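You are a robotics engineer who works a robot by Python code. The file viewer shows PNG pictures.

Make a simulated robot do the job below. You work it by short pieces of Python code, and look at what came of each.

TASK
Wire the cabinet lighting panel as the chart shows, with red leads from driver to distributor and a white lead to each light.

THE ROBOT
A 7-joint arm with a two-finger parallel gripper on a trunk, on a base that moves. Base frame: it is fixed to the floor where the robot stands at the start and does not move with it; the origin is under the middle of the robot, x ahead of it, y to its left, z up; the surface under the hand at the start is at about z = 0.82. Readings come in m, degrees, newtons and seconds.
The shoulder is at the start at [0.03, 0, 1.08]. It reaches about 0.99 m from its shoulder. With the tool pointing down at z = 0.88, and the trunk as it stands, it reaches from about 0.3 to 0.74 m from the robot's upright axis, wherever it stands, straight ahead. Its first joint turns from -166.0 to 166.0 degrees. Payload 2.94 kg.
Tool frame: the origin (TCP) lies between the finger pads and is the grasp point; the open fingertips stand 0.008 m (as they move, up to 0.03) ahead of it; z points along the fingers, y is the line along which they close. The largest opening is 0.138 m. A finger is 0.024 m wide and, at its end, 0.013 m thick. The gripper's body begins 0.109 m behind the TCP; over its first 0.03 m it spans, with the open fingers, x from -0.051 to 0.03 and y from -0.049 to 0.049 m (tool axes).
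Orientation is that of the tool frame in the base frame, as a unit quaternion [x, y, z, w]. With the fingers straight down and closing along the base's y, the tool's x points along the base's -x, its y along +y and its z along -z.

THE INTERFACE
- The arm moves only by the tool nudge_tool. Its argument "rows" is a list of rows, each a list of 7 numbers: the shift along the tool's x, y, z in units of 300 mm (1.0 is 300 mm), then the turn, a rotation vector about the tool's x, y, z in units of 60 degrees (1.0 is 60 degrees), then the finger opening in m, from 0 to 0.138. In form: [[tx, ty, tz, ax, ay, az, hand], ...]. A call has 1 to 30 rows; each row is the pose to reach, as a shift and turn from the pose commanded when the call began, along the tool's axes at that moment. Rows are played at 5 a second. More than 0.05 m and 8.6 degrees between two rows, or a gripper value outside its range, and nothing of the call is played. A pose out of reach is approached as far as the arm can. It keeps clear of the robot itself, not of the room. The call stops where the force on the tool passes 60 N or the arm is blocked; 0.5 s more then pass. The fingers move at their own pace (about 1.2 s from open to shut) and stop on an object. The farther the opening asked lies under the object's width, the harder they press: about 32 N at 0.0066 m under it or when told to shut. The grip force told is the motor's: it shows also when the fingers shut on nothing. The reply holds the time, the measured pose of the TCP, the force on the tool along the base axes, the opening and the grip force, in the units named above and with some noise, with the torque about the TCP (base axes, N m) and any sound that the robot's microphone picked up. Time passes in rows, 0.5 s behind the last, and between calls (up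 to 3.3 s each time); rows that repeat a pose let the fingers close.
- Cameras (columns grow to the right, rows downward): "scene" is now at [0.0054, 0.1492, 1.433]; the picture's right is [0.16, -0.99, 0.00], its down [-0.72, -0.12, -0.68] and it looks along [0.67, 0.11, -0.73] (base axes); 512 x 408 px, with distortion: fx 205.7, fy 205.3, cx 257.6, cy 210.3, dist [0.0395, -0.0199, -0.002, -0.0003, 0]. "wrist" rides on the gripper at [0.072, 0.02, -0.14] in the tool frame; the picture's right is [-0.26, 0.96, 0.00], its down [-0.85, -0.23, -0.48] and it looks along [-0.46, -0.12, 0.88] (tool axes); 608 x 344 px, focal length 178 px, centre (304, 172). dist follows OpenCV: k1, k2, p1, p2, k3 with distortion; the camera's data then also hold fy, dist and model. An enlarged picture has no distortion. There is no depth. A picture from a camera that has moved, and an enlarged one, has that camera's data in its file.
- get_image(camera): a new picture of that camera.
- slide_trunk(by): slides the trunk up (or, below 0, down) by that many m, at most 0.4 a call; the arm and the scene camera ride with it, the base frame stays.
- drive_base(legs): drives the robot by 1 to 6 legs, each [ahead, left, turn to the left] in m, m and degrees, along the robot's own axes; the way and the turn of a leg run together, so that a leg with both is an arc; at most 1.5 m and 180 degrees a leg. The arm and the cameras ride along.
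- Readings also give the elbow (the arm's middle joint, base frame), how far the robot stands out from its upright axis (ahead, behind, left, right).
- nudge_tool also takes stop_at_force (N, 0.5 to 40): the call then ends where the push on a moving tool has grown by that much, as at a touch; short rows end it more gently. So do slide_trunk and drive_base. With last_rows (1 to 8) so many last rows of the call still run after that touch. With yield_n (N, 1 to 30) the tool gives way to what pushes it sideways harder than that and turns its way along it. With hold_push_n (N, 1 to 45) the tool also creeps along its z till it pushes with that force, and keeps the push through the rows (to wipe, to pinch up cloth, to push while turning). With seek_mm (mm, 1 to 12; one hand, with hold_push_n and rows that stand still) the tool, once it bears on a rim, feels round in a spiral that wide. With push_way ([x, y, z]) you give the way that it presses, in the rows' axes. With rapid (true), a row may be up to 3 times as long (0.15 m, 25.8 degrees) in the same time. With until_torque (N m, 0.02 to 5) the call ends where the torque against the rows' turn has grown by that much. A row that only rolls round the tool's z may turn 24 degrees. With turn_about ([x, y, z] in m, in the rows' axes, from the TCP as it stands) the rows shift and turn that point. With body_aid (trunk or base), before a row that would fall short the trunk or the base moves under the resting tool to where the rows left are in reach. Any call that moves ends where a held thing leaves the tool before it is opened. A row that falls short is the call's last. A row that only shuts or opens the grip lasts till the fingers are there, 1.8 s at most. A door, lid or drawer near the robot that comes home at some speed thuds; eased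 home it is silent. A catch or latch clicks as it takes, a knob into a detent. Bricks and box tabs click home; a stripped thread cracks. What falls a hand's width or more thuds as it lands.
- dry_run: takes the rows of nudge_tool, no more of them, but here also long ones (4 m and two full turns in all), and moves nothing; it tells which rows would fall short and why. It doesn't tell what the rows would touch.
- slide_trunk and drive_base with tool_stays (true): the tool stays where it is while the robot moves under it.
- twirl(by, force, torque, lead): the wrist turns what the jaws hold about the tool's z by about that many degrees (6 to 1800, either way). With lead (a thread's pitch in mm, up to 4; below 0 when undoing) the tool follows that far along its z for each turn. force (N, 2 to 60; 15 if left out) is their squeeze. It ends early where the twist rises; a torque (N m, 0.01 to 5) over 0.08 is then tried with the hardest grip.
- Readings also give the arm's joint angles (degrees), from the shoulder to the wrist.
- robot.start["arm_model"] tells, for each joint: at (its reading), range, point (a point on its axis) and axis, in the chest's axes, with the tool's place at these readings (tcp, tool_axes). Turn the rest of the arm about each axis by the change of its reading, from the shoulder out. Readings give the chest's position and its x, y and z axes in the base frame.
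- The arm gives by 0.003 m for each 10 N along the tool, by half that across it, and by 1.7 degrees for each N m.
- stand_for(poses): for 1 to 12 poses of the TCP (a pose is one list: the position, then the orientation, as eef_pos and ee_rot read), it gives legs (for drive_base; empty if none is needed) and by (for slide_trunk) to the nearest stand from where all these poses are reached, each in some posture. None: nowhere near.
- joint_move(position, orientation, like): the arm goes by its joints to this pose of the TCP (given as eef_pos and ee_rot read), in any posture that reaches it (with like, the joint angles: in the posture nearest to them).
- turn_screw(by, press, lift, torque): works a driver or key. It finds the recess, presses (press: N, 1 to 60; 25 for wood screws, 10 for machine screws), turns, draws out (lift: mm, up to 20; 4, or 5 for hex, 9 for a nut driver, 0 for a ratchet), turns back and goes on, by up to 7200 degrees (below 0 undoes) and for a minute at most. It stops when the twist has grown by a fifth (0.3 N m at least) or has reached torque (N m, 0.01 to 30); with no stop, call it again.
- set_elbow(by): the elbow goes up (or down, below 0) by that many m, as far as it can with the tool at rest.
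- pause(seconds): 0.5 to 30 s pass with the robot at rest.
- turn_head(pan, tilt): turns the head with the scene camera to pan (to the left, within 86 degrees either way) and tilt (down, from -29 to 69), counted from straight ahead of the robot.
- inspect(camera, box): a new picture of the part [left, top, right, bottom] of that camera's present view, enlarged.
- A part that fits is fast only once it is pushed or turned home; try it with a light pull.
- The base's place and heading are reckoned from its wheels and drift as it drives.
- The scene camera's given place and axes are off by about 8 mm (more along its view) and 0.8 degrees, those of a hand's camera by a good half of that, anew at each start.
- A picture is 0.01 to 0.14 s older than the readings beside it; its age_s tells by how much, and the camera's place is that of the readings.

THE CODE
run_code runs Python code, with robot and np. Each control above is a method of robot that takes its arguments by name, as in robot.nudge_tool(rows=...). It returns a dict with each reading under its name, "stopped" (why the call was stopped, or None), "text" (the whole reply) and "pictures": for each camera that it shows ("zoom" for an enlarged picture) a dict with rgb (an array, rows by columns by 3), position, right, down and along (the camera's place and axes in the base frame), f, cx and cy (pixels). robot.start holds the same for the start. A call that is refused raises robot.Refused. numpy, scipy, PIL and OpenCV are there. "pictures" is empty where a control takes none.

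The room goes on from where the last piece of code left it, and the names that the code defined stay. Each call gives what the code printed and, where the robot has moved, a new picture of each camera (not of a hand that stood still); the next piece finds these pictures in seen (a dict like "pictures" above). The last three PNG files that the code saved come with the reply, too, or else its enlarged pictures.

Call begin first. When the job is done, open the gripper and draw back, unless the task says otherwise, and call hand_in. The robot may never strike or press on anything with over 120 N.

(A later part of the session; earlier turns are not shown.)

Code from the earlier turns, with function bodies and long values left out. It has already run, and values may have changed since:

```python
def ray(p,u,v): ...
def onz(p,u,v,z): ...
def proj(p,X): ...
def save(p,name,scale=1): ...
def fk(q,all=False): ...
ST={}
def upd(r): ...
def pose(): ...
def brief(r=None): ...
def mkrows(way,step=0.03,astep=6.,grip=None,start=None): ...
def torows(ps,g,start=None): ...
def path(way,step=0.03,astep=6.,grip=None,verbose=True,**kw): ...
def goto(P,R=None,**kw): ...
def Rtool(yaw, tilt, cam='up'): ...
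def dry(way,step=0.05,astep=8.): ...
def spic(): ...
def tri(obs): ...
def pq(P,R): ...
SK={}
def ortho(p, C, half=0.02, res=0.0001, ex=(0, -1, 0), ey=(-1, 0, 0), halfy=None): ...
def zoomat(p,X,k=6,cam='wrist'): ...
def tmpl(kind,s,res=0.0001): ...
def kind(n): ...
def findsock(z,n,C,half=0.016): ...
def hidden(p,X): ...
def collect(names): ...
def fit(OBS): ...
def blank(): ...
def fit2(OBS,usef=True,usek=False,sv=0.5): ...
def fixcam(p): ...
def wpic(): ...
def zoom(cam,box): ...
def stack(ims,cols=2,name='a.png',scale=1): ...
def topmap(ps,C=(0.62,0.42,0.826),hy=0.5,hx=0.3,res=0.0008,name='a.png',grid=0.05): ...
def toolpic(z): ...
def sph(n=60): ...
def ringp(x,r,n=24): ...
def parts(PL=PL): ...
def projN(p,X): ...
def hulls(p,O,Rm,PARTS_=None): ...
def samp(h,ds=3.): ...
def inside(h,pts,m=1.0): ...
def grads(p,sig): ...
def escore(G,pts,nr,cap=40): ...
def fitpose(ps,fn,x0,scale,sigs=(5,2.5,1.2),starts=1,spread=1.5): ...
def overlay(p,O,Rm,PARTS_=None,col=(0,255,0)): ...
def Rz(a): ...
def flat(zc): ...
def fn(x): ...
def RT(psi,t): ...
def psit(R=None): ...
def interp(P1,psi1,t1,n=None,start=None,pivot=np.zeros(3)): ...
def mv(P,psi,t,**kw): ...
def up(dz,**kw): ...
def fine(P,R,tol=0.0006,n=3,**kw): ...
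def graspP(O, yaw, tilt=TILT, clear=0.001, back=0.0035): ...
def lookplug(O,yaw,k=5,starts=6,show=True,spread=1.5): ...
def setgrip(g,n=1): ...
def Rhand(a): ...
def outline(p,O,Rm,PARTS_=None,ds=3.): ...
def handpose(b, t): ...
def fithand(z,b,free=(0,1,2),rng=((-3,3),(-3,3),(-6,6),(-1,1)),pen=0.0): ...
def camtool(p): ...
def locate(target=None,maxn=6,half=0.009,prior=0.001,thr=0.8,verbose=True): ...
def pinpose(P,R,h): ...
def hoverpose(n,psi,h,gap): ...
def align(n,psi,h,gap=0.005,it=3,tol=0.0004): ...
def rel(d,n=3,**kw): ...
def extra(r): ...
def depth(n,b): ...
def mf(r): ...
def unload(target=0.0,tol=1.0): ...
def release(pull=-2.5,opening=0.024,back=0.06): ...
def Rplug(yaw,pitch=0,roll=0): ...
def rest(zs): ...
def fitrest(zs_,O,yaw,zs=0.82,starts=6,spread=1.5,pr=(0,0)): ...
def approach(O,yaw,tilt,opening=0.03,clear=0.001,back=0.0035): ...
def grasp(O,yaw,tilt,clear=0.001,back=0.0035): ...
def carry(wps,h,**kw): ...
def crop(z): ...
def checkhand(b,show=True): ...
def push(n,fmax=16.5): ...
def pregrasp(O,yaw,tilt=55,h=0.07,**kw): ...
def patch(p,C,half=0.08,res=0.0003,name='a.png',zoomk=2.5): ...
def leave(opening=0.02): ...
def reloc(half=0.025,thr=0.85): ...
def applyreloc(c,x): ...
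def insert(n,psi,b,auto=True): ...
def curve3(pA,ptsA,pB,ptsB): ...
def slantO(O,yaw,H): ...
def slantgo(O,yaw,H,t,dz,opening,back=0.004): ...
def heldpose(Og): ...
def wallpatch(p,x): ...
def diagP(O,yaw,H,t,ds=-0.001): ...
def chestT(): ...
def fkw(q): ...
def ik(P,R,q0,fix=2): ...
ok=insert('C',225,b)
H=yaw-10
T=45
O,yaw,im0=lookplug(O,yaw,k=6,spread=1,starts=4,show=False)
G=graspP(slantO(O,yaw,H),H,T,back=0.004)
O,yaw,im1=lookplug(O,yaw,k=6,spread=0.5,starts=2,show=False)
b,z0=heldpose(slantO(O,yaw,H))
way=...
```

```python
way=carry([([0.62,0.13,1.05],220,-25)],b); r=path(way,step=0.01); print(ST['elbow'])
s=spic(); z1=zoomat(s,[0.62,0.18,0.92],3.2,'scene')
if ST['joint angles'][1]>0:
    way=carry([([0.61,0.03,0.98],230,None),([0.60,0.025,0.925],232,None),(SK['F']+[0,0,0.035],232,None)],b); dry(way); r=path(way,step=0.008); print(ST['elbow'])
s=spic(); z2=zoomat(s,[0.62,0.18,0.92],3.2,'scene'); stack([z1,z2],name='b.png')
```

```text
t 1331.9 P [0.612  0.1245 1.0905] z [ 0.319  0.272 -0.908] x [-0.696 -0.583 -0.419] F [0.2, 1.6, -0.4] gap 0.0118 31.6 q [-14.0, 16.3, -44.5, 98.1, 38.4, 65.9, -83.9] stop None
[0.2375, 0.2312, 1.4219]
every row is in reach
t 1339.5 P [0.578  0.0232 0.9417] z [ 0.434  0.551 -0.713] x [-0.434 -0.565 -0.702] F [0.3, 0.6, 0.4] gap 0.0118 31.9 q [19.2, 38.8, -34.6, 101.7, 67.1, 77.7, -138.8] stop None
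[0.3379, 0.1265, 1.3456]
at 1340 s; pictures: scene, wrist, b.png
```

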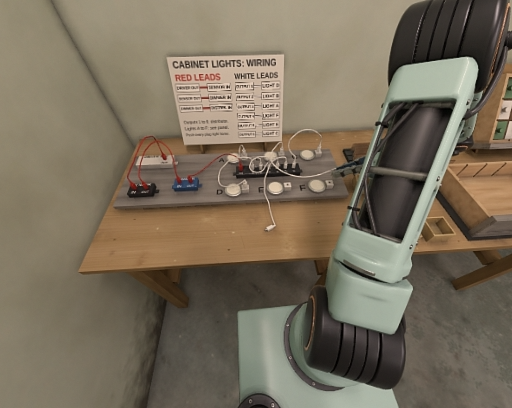

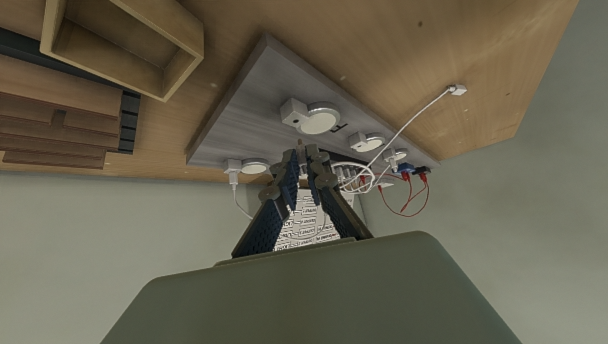

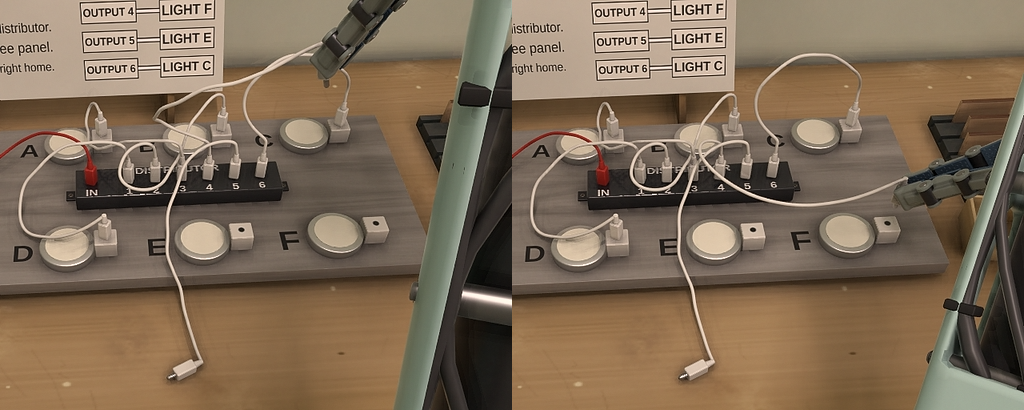

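```python
ok=insert('F',232,b)
if ok:
    leave(0.024)
    upd(robot.set_elbow(by=0.08))
    mv([0.54,0.10,1.04],190,0,grip=0.09); mv([0.50,0.25,0.99],130,5)
    p=wpic(); patch(p,[0.46,0.28,0.826],0.06,name='b.png')
```

```text
hand [ 0.0069 -0.0009  0.0407 43.3068] dy,dpitch [ 0.03 -1.54] sc 0.67
seen [('F', 0.98), ('E', 0.99)] shift mm [-0.8  -0.18 -1.04] res [0.02, 0.03]
tip error mm [-0.54 -0.11  0.59] axis [-0.003 -0.001 -1.   ]
seen [('F', 0.98), ('E', 0.99)] shift mm [-0.78 -0.16 -0.97] res [0.02, 0.04]
tip error mm [-0.62 -0.27  0.72] axis [-0.004 -0.    -1.   ]
seen [('F', 0.98), ('E', 0.99)] shift mm [ 0.44 -0.26 -0.27] res [0.01, 0.15]
tip error mm [ 0.98  0.3  -0.86] axis [-0.006 -0.002 -1.   ]
6.0:-0.0/0.2 7.0:0.1/0.0 7.8:2.1/1.0 9.0:3.7/0.6 10.7:5.7/0.2 10.9:8.5/0.5 12.8:8.3/0.2 14.7:7.8/0.5* 15.4:11.5/0.9 15.5:15.7/1.2 15.6:19.3/1.6 ['snap'] None
OK
unloaded [ 0.63  0.7  -0.07] pull [-0.35  0.23 -3.08] rise mm 0.0 None
t 1364.6 P [ 0.5514 -0.01    0.9475] z [ 0.431  0.552 -0.714] x [-0.439 -0.563 -0.7  ] F [1.1, 0.6, -0.2] gap 0.024 0.0 q [23.5, 39.3, -35.6, 99.7, 64.4, 81.3, -140.0] stop None
t 1366.0 P [ 0.5327 -0.0333  1.0078] z [ 0.43   0.552 -0.715] x [-0.44  -0.563 -0.699] F [-0.4, -0.1, -0.3] gap 0.04 0.0 q [24.8, 35.1, -38.7, 95.7, 60.3, 87.6, -135.5] stop None
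t 1370.0 P [0.5407 0.1003 1.0396] z [-0.008 -0.001 -1.   ] x [-0.985 -0.171  0.008] F [-1.5, -0.5, 0.2] gap 0.0902 0.0 q [0.5, 14.1, -18.3, 100.7, 4.6, 66.3, -30.8] stop None
t 1372.8 P [0.5001 0.2507 0.9902] z [-0.054  0.069 -0.996] x [-0.64   0.763  0.088] F [-0.1, -0.9, -0.8] gap 0.0902 0.0 q [-17.0, 10.5, -17.8, 114.4, 8.2, 59.2, 44.4] stop None
at 1373 s; pictures: scene, wrist, a.png, b.png
```

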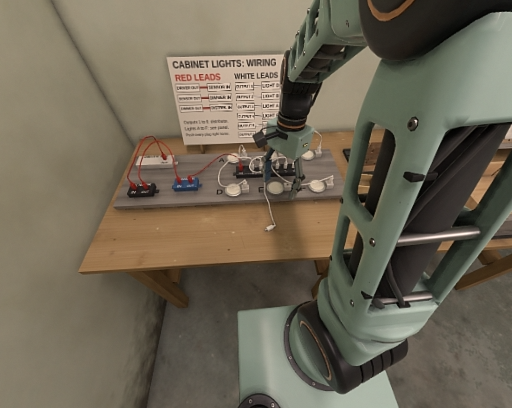

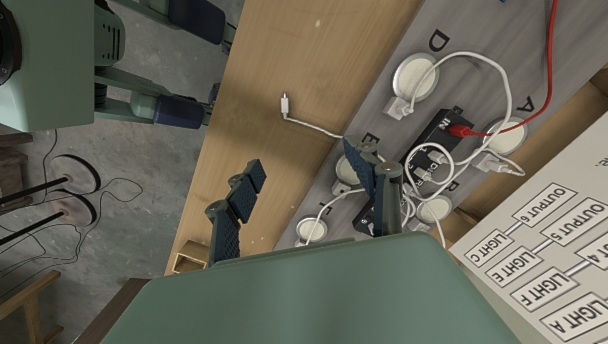

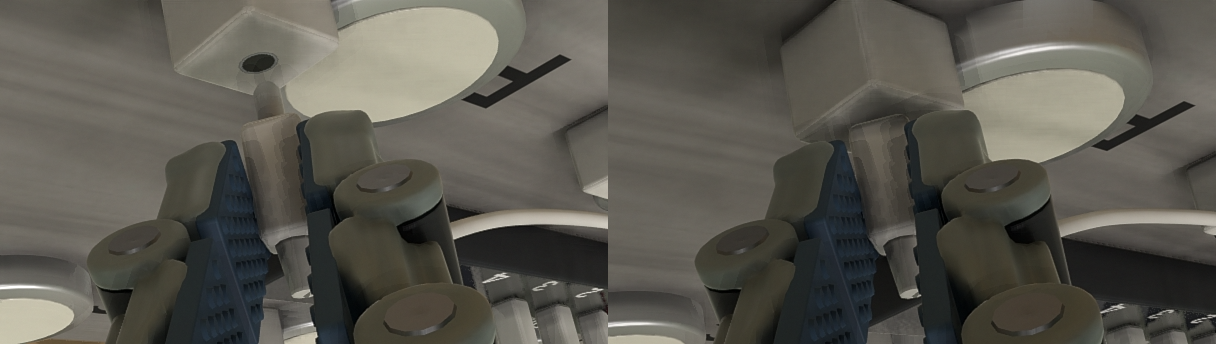

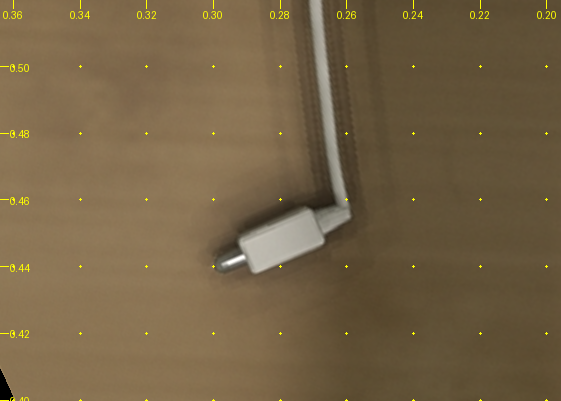

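```python
print(pose()); print(SK)
```

```text
(array([0.5001, 0.2507, 0.9902]), array([[-0.6404,  0.7661, -0.0538],
       [ 0.763 ,  0.6427,  0.0692],
       [ 0.0876,  0.0033, -0.9962]]))
{'F': array([0.5926, 0.0408, 0.8724]), 'E': array([0.5993, 0.1954, 0.8724]), 'D': array([0.6061, 0.3504, 0.8724]), 'A': array([0.7859, 0.3425, 0.8724]), 'B': array([0.7792, 0.1876, 0.8724]), 'C': array([0.7723, 0.0329, 0.8724]), 'dIN': array([0.6967, 0.3604, 0.8724]), 'd1': array([0.6947, 0.3154, 0.8724]), 'd2': array([0.6933, 0.2835, 0.8724]), 'd3': array([0.6919, 0.2515, 0.8724]), 'd4': array([0.6905, 0.2195, 0.8724]), 'd5': array([0.6891, 0.1875, 0.8724]), 'd6': array([0.6877, 0.1556, 0.8724]), 'dimO': array([0.6498, 0.5477, 0.8724]), 'dimI': array([0.6515, 0.5876, 0.8724]), 'drv': array([0.7898, 0.6615, 0.8724]), 'senO': array([0.6365, 0.7033, 0.8724]), 'senI': array([0.6382, 0.743 , 0.8724])}
at 1373 s; pictures: none, as the robot has not moved
```

```python
O,yaw,im=lookplug(np.array([0.443,0.290,0.826]),113,k=6,show=False)
w=wpic(); s=spic()
save(w,'w',2); save(s,'s',2)
stack([im],1)
```

```text
plug [0.4438 0.291  0.826 ] 113.5 score 0.76
Traceback (most recent call last):
  File "code140", line 3, in <module>
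    save(w,'w',2); save(s,'s',2)
    ~~~~^^^^^^^^^
  File "code4", line 5, in save
    im.save(name)
    ~~~~~~~^^^^^^
ValueError: unknown file extension:
at 1373 s; pictures: 1929_zoom.png
```

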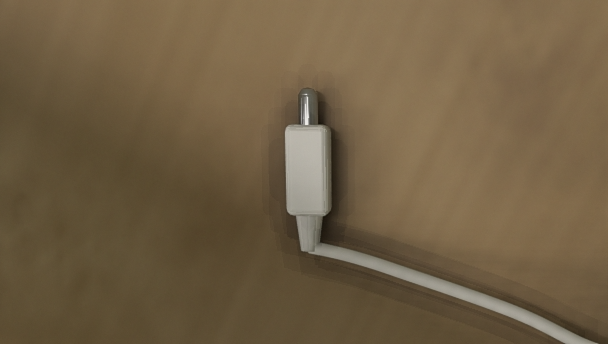

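```python
save(w,'w.png',2); save(s,'s.png',2)
```

```text
at 1373 s; pictures: w.png, s.png
```

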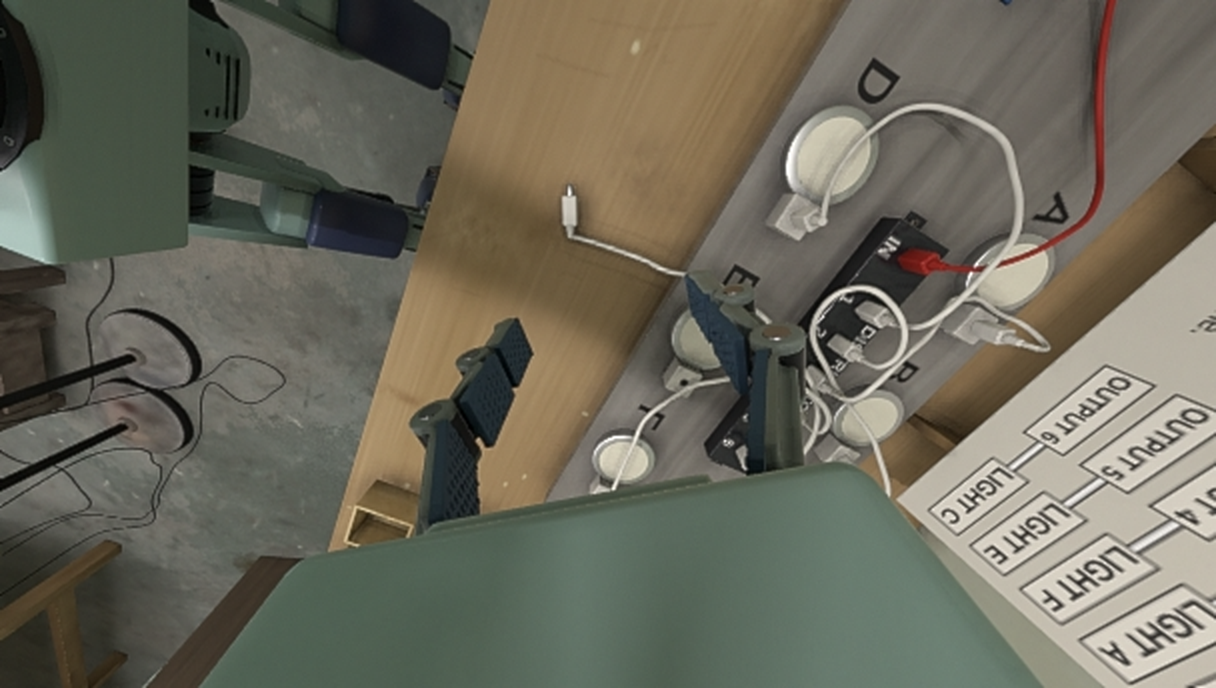

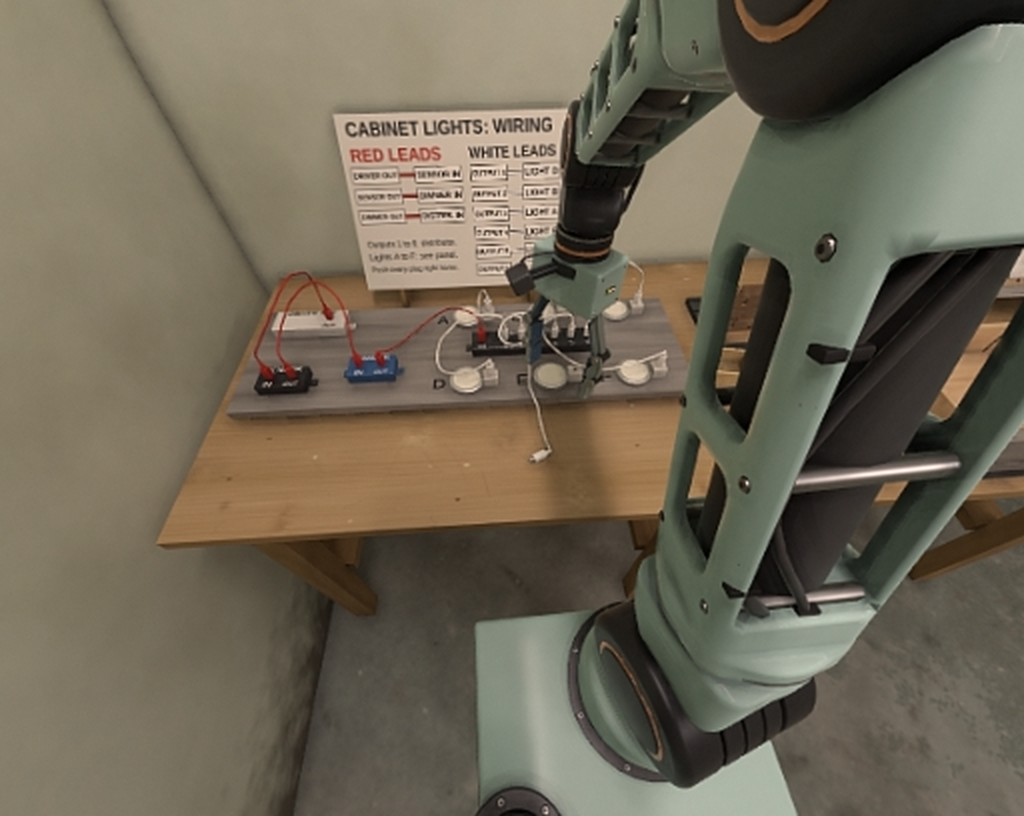

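```python
R=RT(yaw,50); G=graspP(O,yaw,50); print(G,R[:,2])
dry(interp(G-R[:,2]*0.02+[0,0,0.07],yaw,50))
```

```text
[0.4569 0.2608 0.8484] [-0.3055  0.7025 -0.6428]
every row is in reach
at 1373 s; pictures: scene, wrist
```

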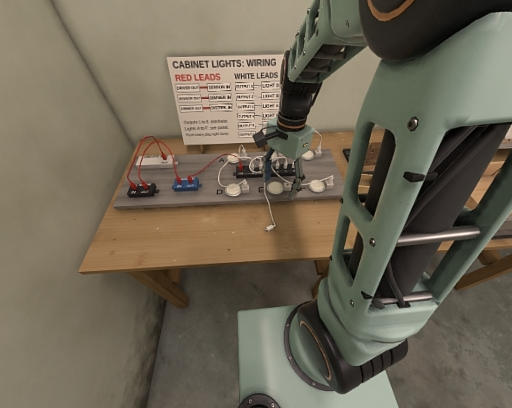

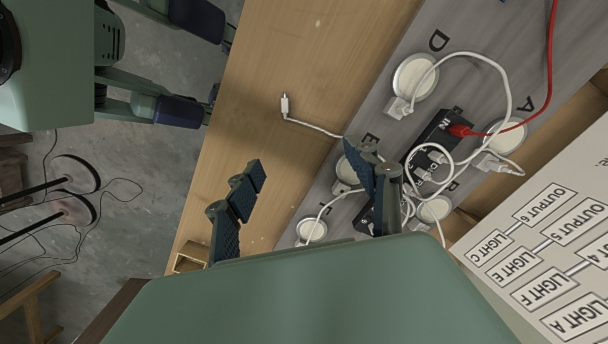

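```python
r=pregrasp(O,yaw,50,grip=0.04)
O,yaw=approach(O,yaw,50,opening=0.024,back=0.004)
```

```text
t 1375.1 P [0.4641 0.2451 0.9305] z [-0.302  0.703 -0.644] x [-0.258  0.59   0.765] F [0.4, -0.8, -0.2] gap 0.0397 0.1 q [8.6, 34.8, -16.0, 108.6, 39.2, 84.3, 19.5] stop None
t 1377.2 P [0.459  0.2544 0.89  ] z [-0.306  0.699 -0.646] x [-0.258  0.593  0.763] F [0.8, 0.7, -0.2] gap 0.0363 0.0 q [8.4, 38.8, -14.9, 110.3, 40.9, 79.2, 16.8] stop None
plug [0.4448 0.291  0.826 ] 113.5 score 0.77
plug [0.4452 0.2918 0.826 ] 113.4 score 0.77
at 1379 s; pictures: scene, wrist, a.png
```

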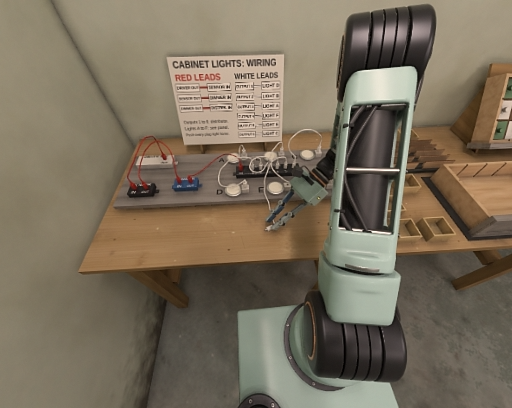

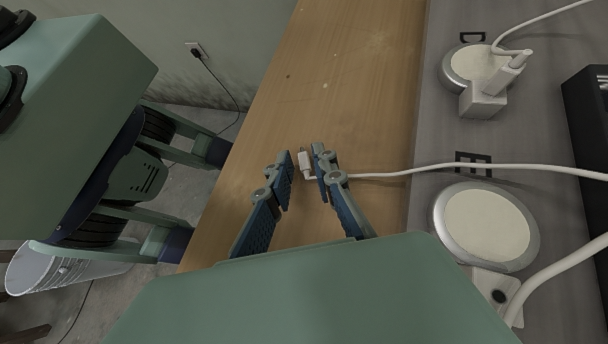

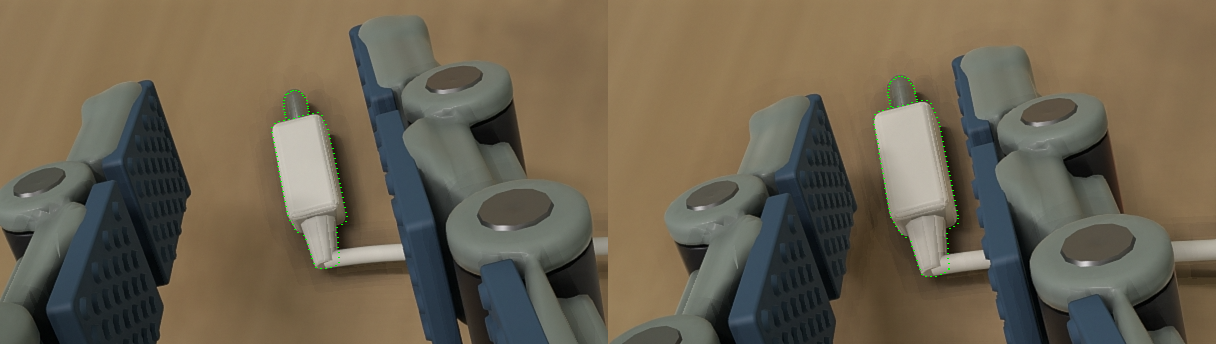

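```python
b,z0=grasp(O,yaw,50,back=0.004)
up(0.06,step=0.01)
h,t,sc,im=checkhand(b); stack([im],1,name='b.png')
```

```text
plug [0.4444 0.2899 0.826 ] 113.5 score 0.74
G err mm [ 1.8  1.2 -0.9]
t 1382.9 P [0.4594 0.2603 0.8475] z [-0.3    0.706 -0.641] x [-0.253  0.589  0.767] F [0.0, -0.2, -1.5] gap 0.0121 32.0 q [9.3, 44.2, -13.3, 110.2, 43.2, 75.3, 13.6] stop None
b [ 0.0054 -0.0007  0.0405 39.8199] free pitch [-0.17  0.02  1.19  0.  ] 0.84
t 1384.5 P [0.4579 0.261  0.9074] z [-0.3    0.706 -0.641] x [-0.253  0.589  0.767] F [0.2, -0.6, -1.0] gap 0.0121 31.7 q [8.4, 36.4, -14.3, 111.1, 40.8, 80.3, 18.4] stop None
hand [ 0.0055 -0.0006  0.0405 40.1256] dy,dpitch [0.04 0.31] sc 0.87
at 1384 s; pictures: scene, wrist, a.png, b.png
```

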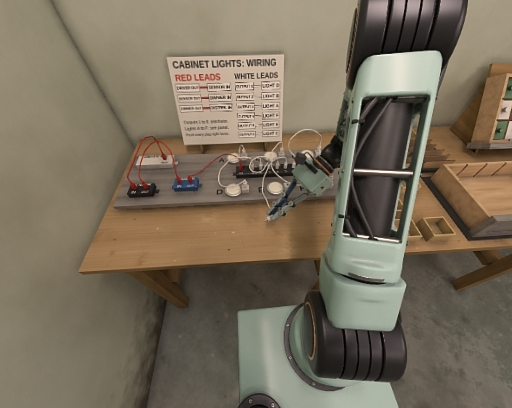

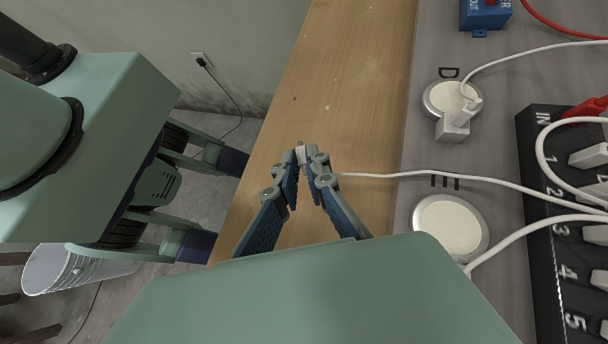

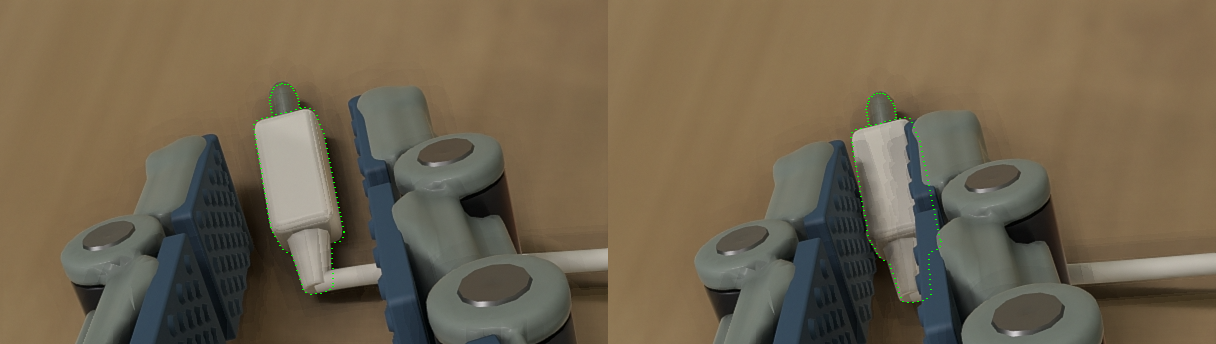

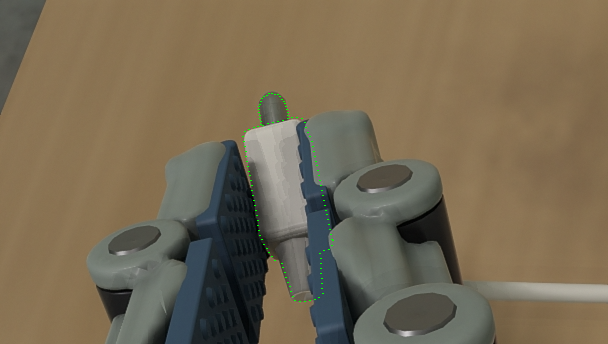

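```python
way=carry([(np.array([0.48,0.26,0.93]),125,None)],b)
r=dry(way)
if 'every row' in r['text']:
    path(way)
w=wpic(); s=spic()
za=zoomat(w,SK['E'],3); zb=zoomat(s,SK['E'],5,'scene')
save(za,'za.png',2); save(zb,'zb.png',2)
```

```text
every row is in reach
t 1388.3 P [0.4687 0.2772 0.9648] z [ 0.369 -0.521 -0.77 ] x [-0.439  0.632 -0.639] F [0.3, -0.4, -0.5] gap 0.0121 31.7 q [-45.7, 7.7, -9.2, 135.6, -52.8, 51.5, 130.5] stop None
at 1388 s; pictures: scene, wrist, za.png, zb.png
```

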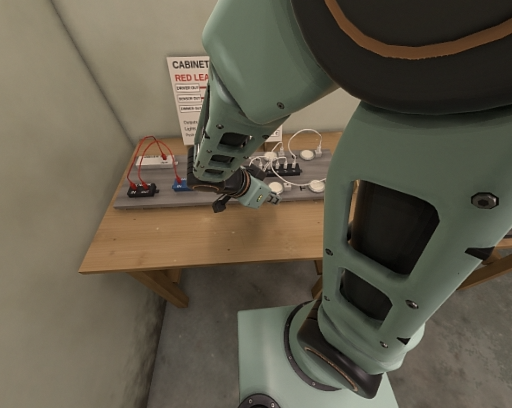

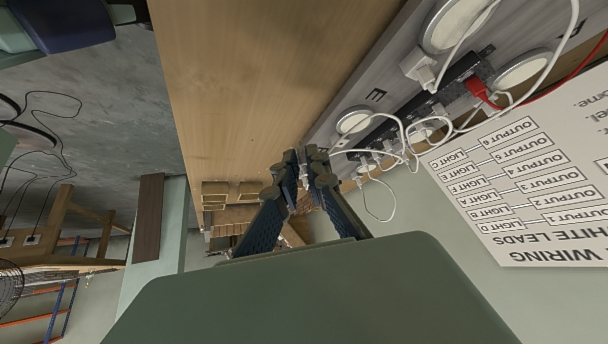

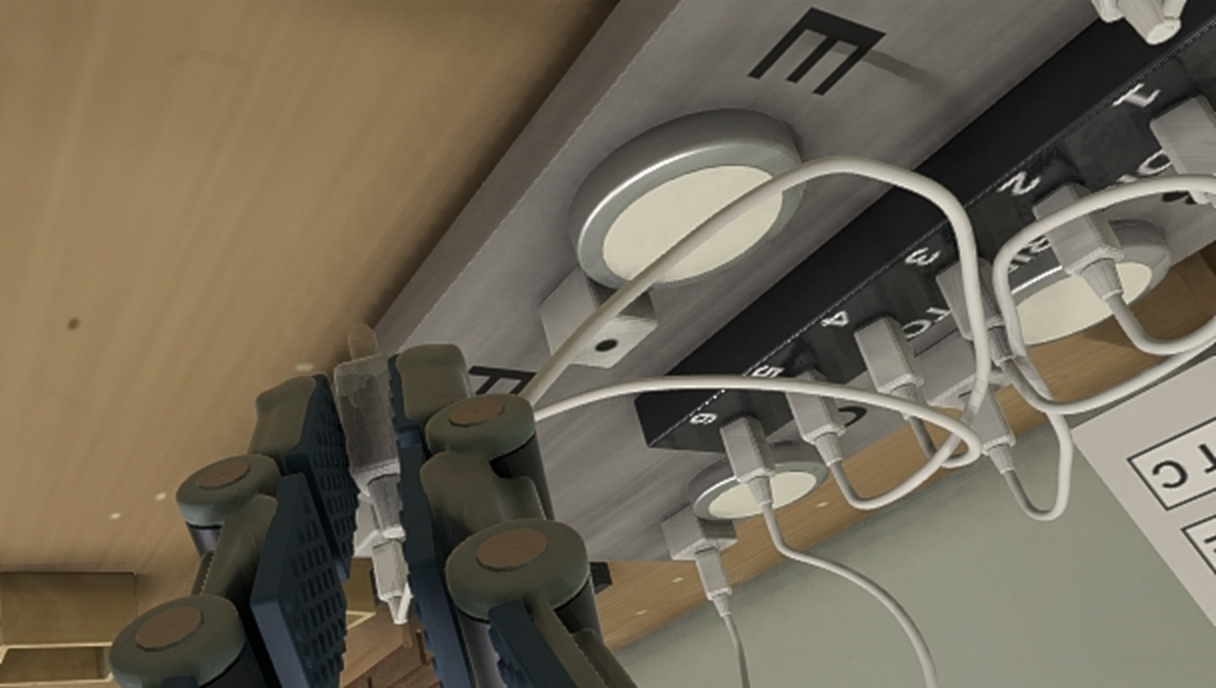

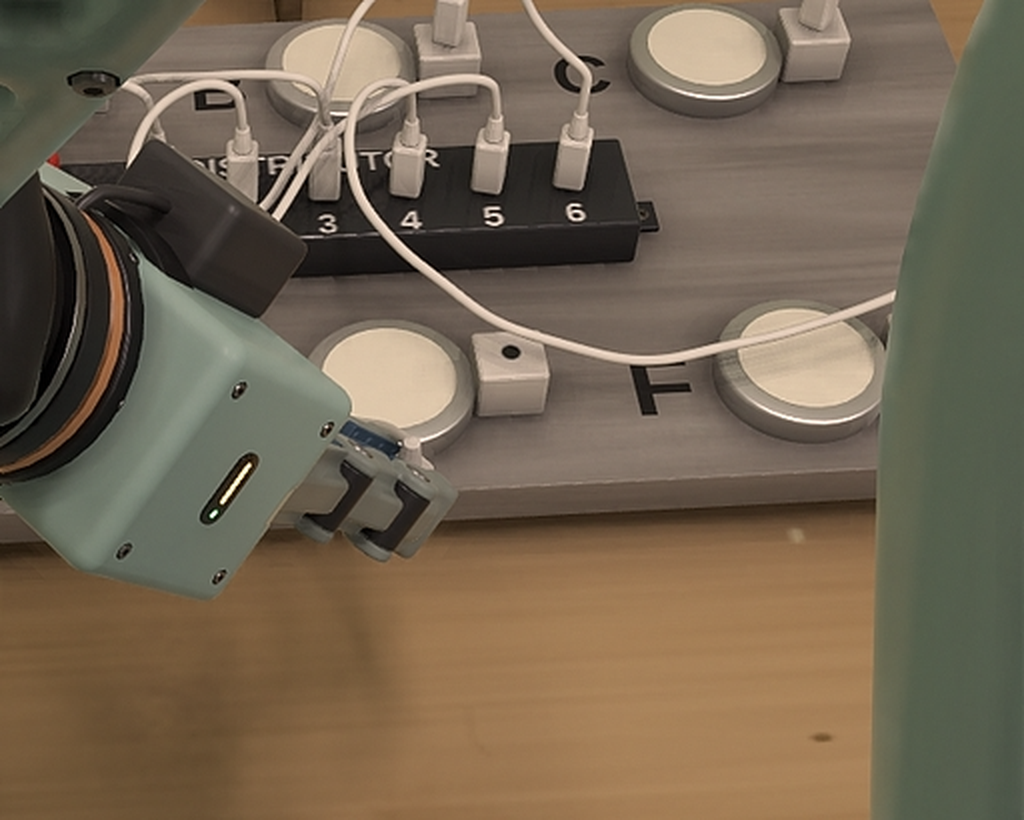

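```python
def ray_(p,u,v):
    d=np.array(p['along'])+np.array(p['right'])*(u-p['cx'])/p['f']+np.array(p['down'])*(v-p['cy'])/p['f']
    return np.array(p['position']),d/np.linalg.norm(d)
from scipy.interpolate import splprep,splev
def dens(pts,n=300):
    tck,_=splprep(np.array(pts,float).T/2,s=0,k=2); return np.array(splev(np.linspace(0,1,n),tck)).T
ca=dens([(535,416),(600,395),(700,382),(800,386),(880,399),(940,415),(972,436)])
cb=dens([(352,120),(355,185),(400,250),(480,312),(560,345),(640,360),(720,348),(800,328),(890,298)],25)
for u,v in cb:
    o1,d1=ray_(zb,u,v); best=None
    for uu,vv in ca:
        o2,d2=ray_(za,uu,vv)
        s_=np.linalg.lstsq(np.c_[d1,-d2],o2-o1,rcond=None)[0]; A=o1+d1*s_[0]; B=o2+d2*s_[1]
        e=np.linalg.norm(A-B)
        if best is None or e<best[0]: best=(e,B)
    print(round(u*2),round(v*2),best[1].round(3),round(best[0]*1000,1))
blank()
```

```text
352 120 [0.686 0.237 0.923] 16.0
349 149 [0.673 0.244 0.928] 8.3
353 177 [0.665 0.25  0.932] 0.0
362 202 [0.66  0.246 0.923] 0.2
378 225 [0.654 0.241 0.916] 0.1
397 247 [0.649 0.234 0.911] 0.1
417 267 [0.644 0.227 0.904] 0.2
439 285 [0.64  0.219 0.898] 0.1
462 301 [0.637 0.21  0.893] 0.1
486 315 [0.634 0.201 0.887] 0.0
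511 327 [0.632 0.191 0.881] 0.1
537 337 [0.632 0.181 0.876] 0.0
564 346 [0.631 0.17  0.87 ] 0.0
591 353 [0.632 0.158 0.865] 0.1
619 359 [0.633 0.146 0.859] 0.1
646 360 [0.638 0.133 0.852] 0.1
674 357 [0.646 0.119 0.845] 0.1
702 352 [0.658 0.103 0.835] 0.2
729 346 [0.67  0.087 0.825] 0.2
757 340 [0.682 0.07  0.815] 0.0
784 333 [0.696 0.052 0.803] 0.1
810 325 [0.711 0.033 0.791] 0.1
837 317 [0.727 0.013 0.779] 0.1
864 308 [ 0.746 -0.008  0.765] 0.0
890 298 [ 0.765 -0.03   0.75 ] 0.2
at 1388 s; pictures: n.png
```

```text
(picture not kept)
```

```python
psi=140
way=carry([(np.array([0.53,0.225,0.915]),psi,None),(np.array([0.562,0.205,0.897]),psi,None)],b)
r=dry(way)
if 'every row' in r['text']:
    path(way,step=0.012,stop_at_force=4)
w=wpic(); s=spic()
za=zoomat(w,SK['E'],3); zb=zoomat(s,SK['E'],6,'scene')
save(za,'za.png',2); save(zb,'zb.png',2)
```

```text
every row is in reach
t 1392.9 P [0.5451 0.2195 0.9318] z [ 0.492 -0.412 -0.767] x [-0.589  0.49  -0.642] F [-0.2, 0.0, -0.7] gap 0.0121 32.1 q [-35.6, 13.1, -17.5, 137.2, -77.2, 30.1, 127.7] stop None
at 1393 s; pictures: scene, wrist, za.png, zb.png
```

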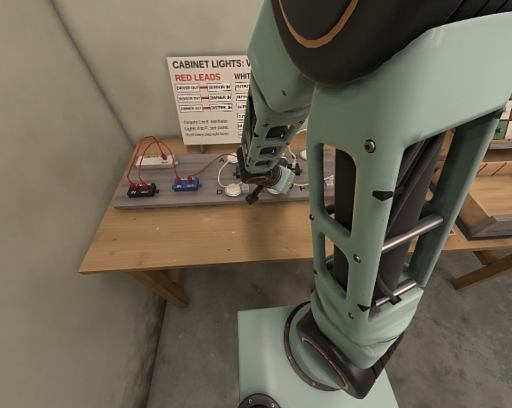

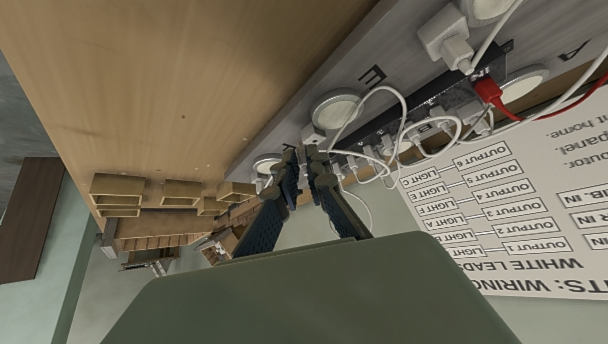

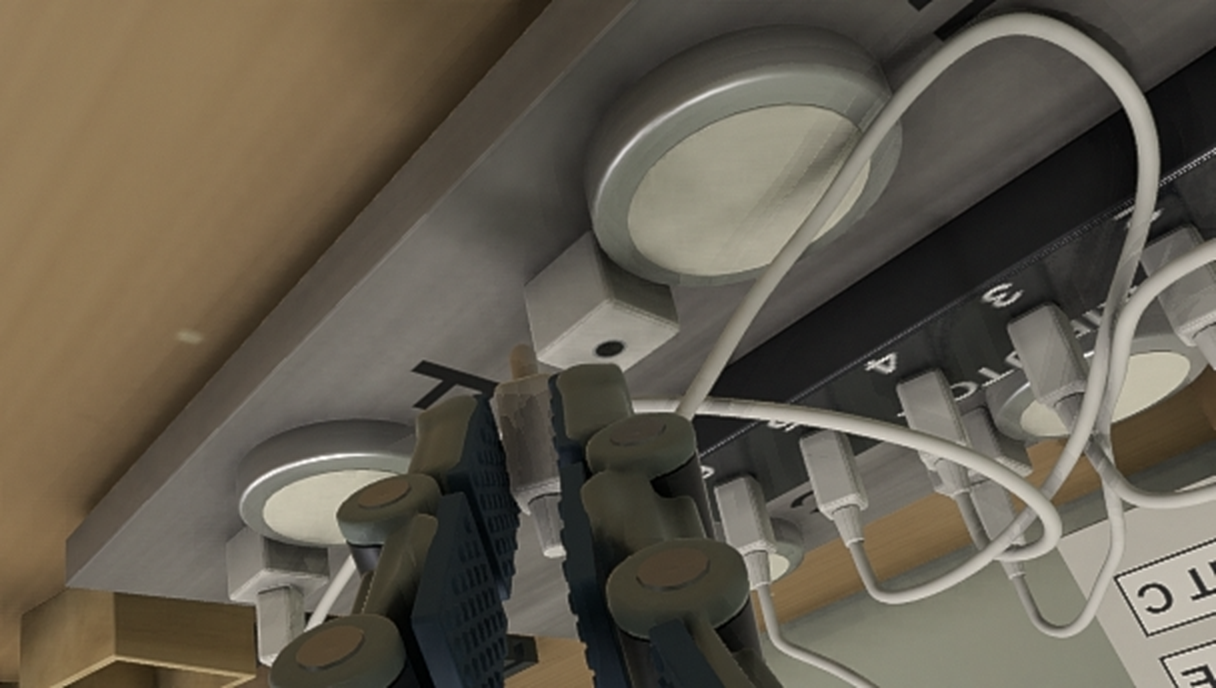

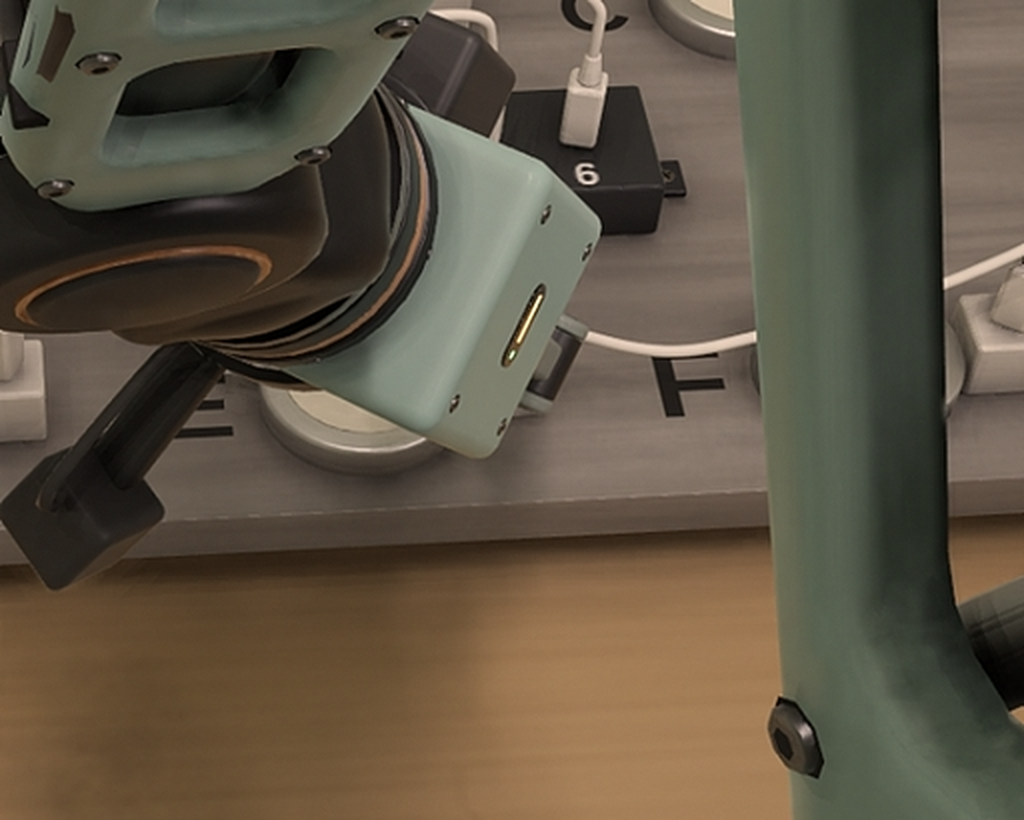

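```python
psi=138
way=carry([(SK['E']+[0,0,0.021],psi,None)],b)
r=dry(way)
if 'every row' in r['text']:
    path(way,step=0.008,stop_at_force=4)
h,t,sc,im=checkhand(b)
w=wpic()
za=zoomat(w,SK['E'],5)
save(za,'za.png',2); stack([im],1)
```

```text
every row is in reach
t 1394.9 P [0.5843 0.2106 0.9286] z [ 0.479 -0.43  -0.765] x [-0.568  0.513 -0.644] F [-0.2, 0.6, -0.2] gap 0.0121 32.4 q [-35.2, 18.7, -20.7, 130.3, -72.8, 28.0, 123.3] stop None
hand [ 0.0053 -0.0007  0.0406 39.3829] dy,dpitch [-0.04 -0.44] sc 0.6
at 1395 s; pictures: scene, wrist, za.png, a.png
```

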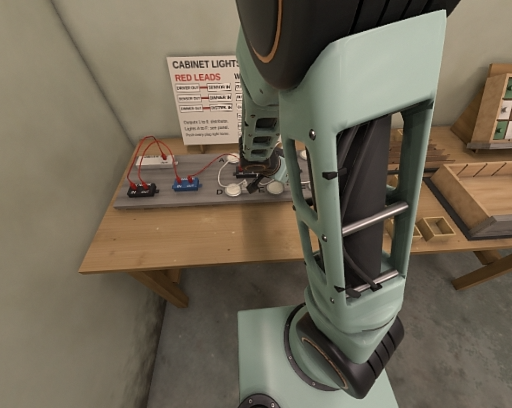

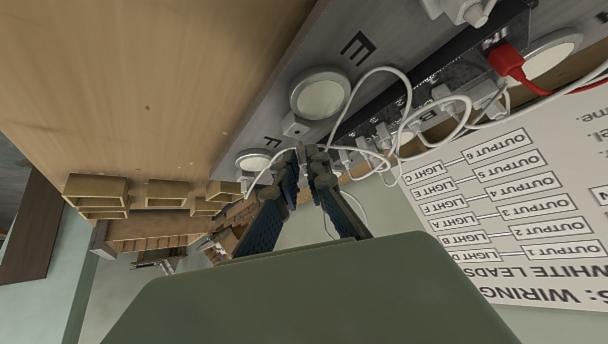

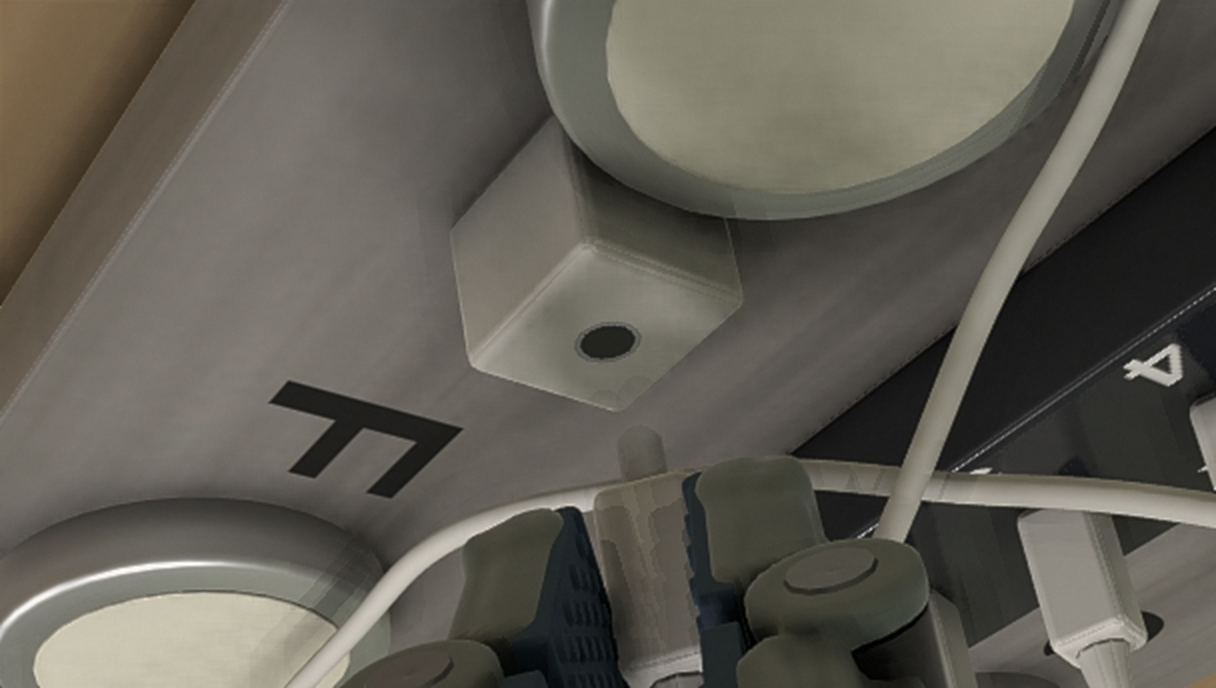

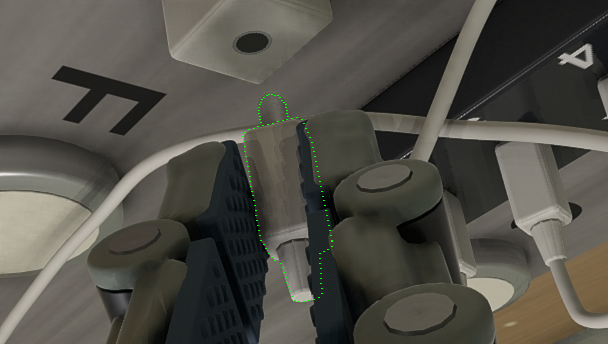

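```python
ok=insert('E',psi,b)
```

```text
hand [ 0.0053 -0.0007  0.0406 39.3757] dy,dpitch [-0.05 -0.44] sc 0.63
seen [('E', 0.96)] shift mm [ 0.07  0.2  -0.17] res [0.0]
tip error mm [-1.41 -1.2   0.55] axis [ 0.002 -0.    -1.   ]
seen [('E', 0.96)] shift mm [ 0.03  0.83 -0.92] res [0.02]
tip error mm [-0.26  1.09  0.38] axis [ 0.002 -0.001 -1.   ]
seen [('E', 0.97)] shift mm [-0.17 -0.21  0.07] res [0.0]
tip error mm [-0.31  0.15  0.42] axis [ 0.004 -0.001 -1.   ]
5.1:-0.1/0.2 5.0:1.4/1.0 6.9:3.0/0.1 9.3:4.2/0.6 9.9:7.4/1.1 9.5:9.2/1.0 13.2:8.1/1.3 15.3:8.2/0.7* 15.5:13.9/1.0 15.5:17.2/1.3 ['snap'] None
OK
at 1407 s; pictures: scene, wrist, a.png
```

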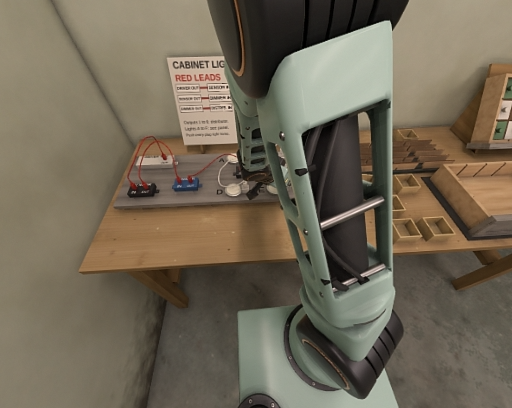

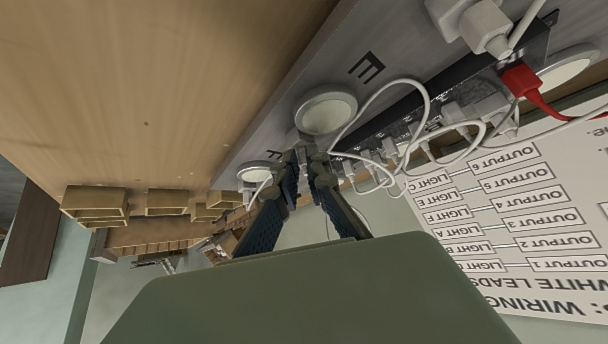

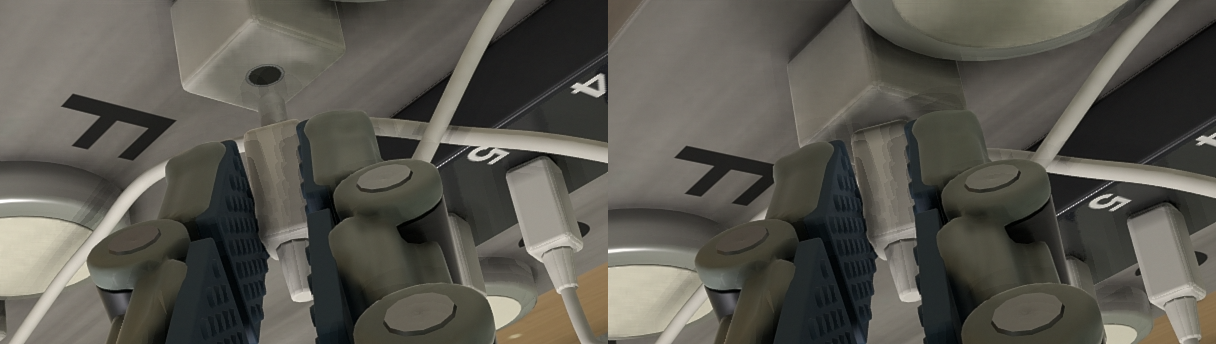

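```python
leave(0.024)
w=wpic()
za=zoomat(w,SK['E'],4)
save(za,'za.png',2)
```

```text
unloaded [ 0.56 -0.65  0.11] pull [ 0.07 -0.06 -2.95] rise mm 0.1 None
t 1418.2 P [0.5537 0.2374 0.9511] z [ 0.482 -0.431 -0.763] x [-0.565  0.512 -0.647] F [0.8, 0.1, 0.8] gap 0.0241 0.1 q [-39.0, 12.4, -18.0, 133.4, -67.7, 34.4, 121.3] stop None
t 1419.7 P [0.534  0.2547 1.0135] z [ 0.483 -0.429 -0.764] x [-0.566  0.513 -0.646] F [-0.1, -0.3, 0.2] gap 0.0399 0.0 q [-40.8, 2.5, -14.6, 131.8, -57.2, 44.3, 109.8] stop None
at 1420 s; pictures: scene, wrist, za.png
```

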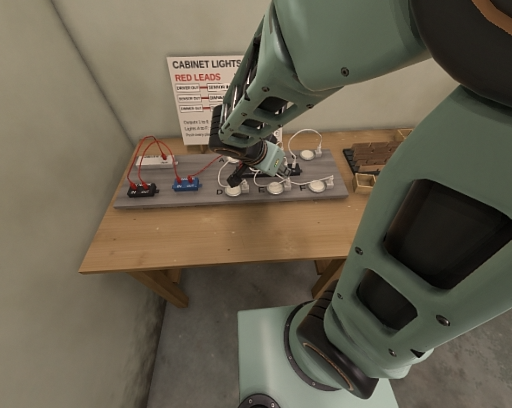

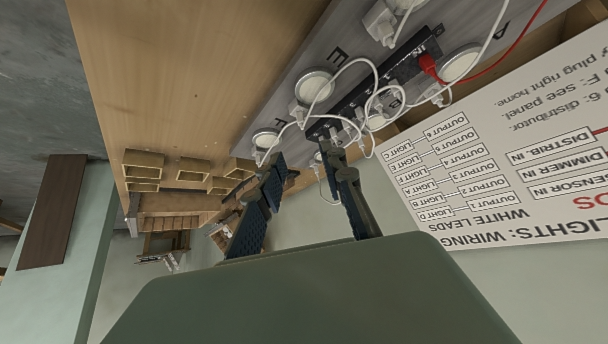

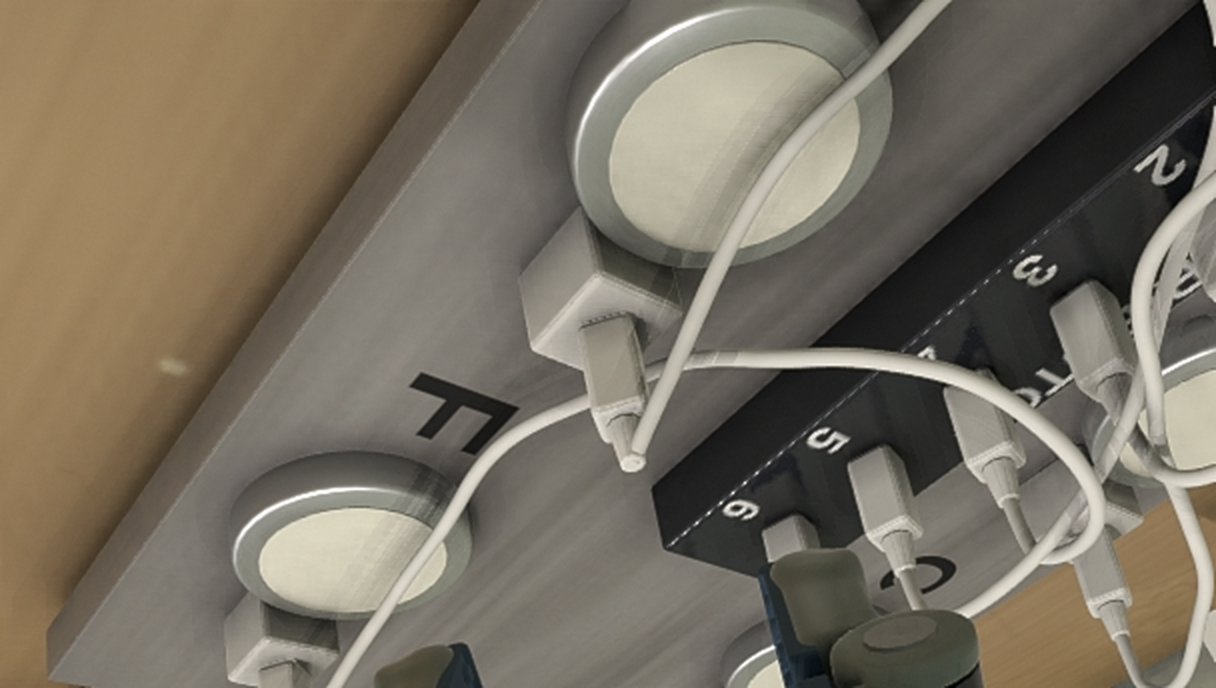

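```python
way=interp(np.array([0.50,0.20,0.99]),180,-5)
r=dry(way)
if 'every row' in r['text']:
    path(way,grip=0.11)
w=wpic(); save(w,'w.png',2)
```

```text
every row is in reach
t 1424.7 P [0.4987 0.1995 0.988 ] z [ 0.086 -0.004 -0.996] x [-0.996  0.002 -0.086] F [0.1, -0.5, -0.4] gap 0.11 0.0 q [75.5, 46.9, 98.4, 121.5, -52.3, 71.2, 44.1] stop None
at 1425 s; pictures: scene, wrist, w.png
```

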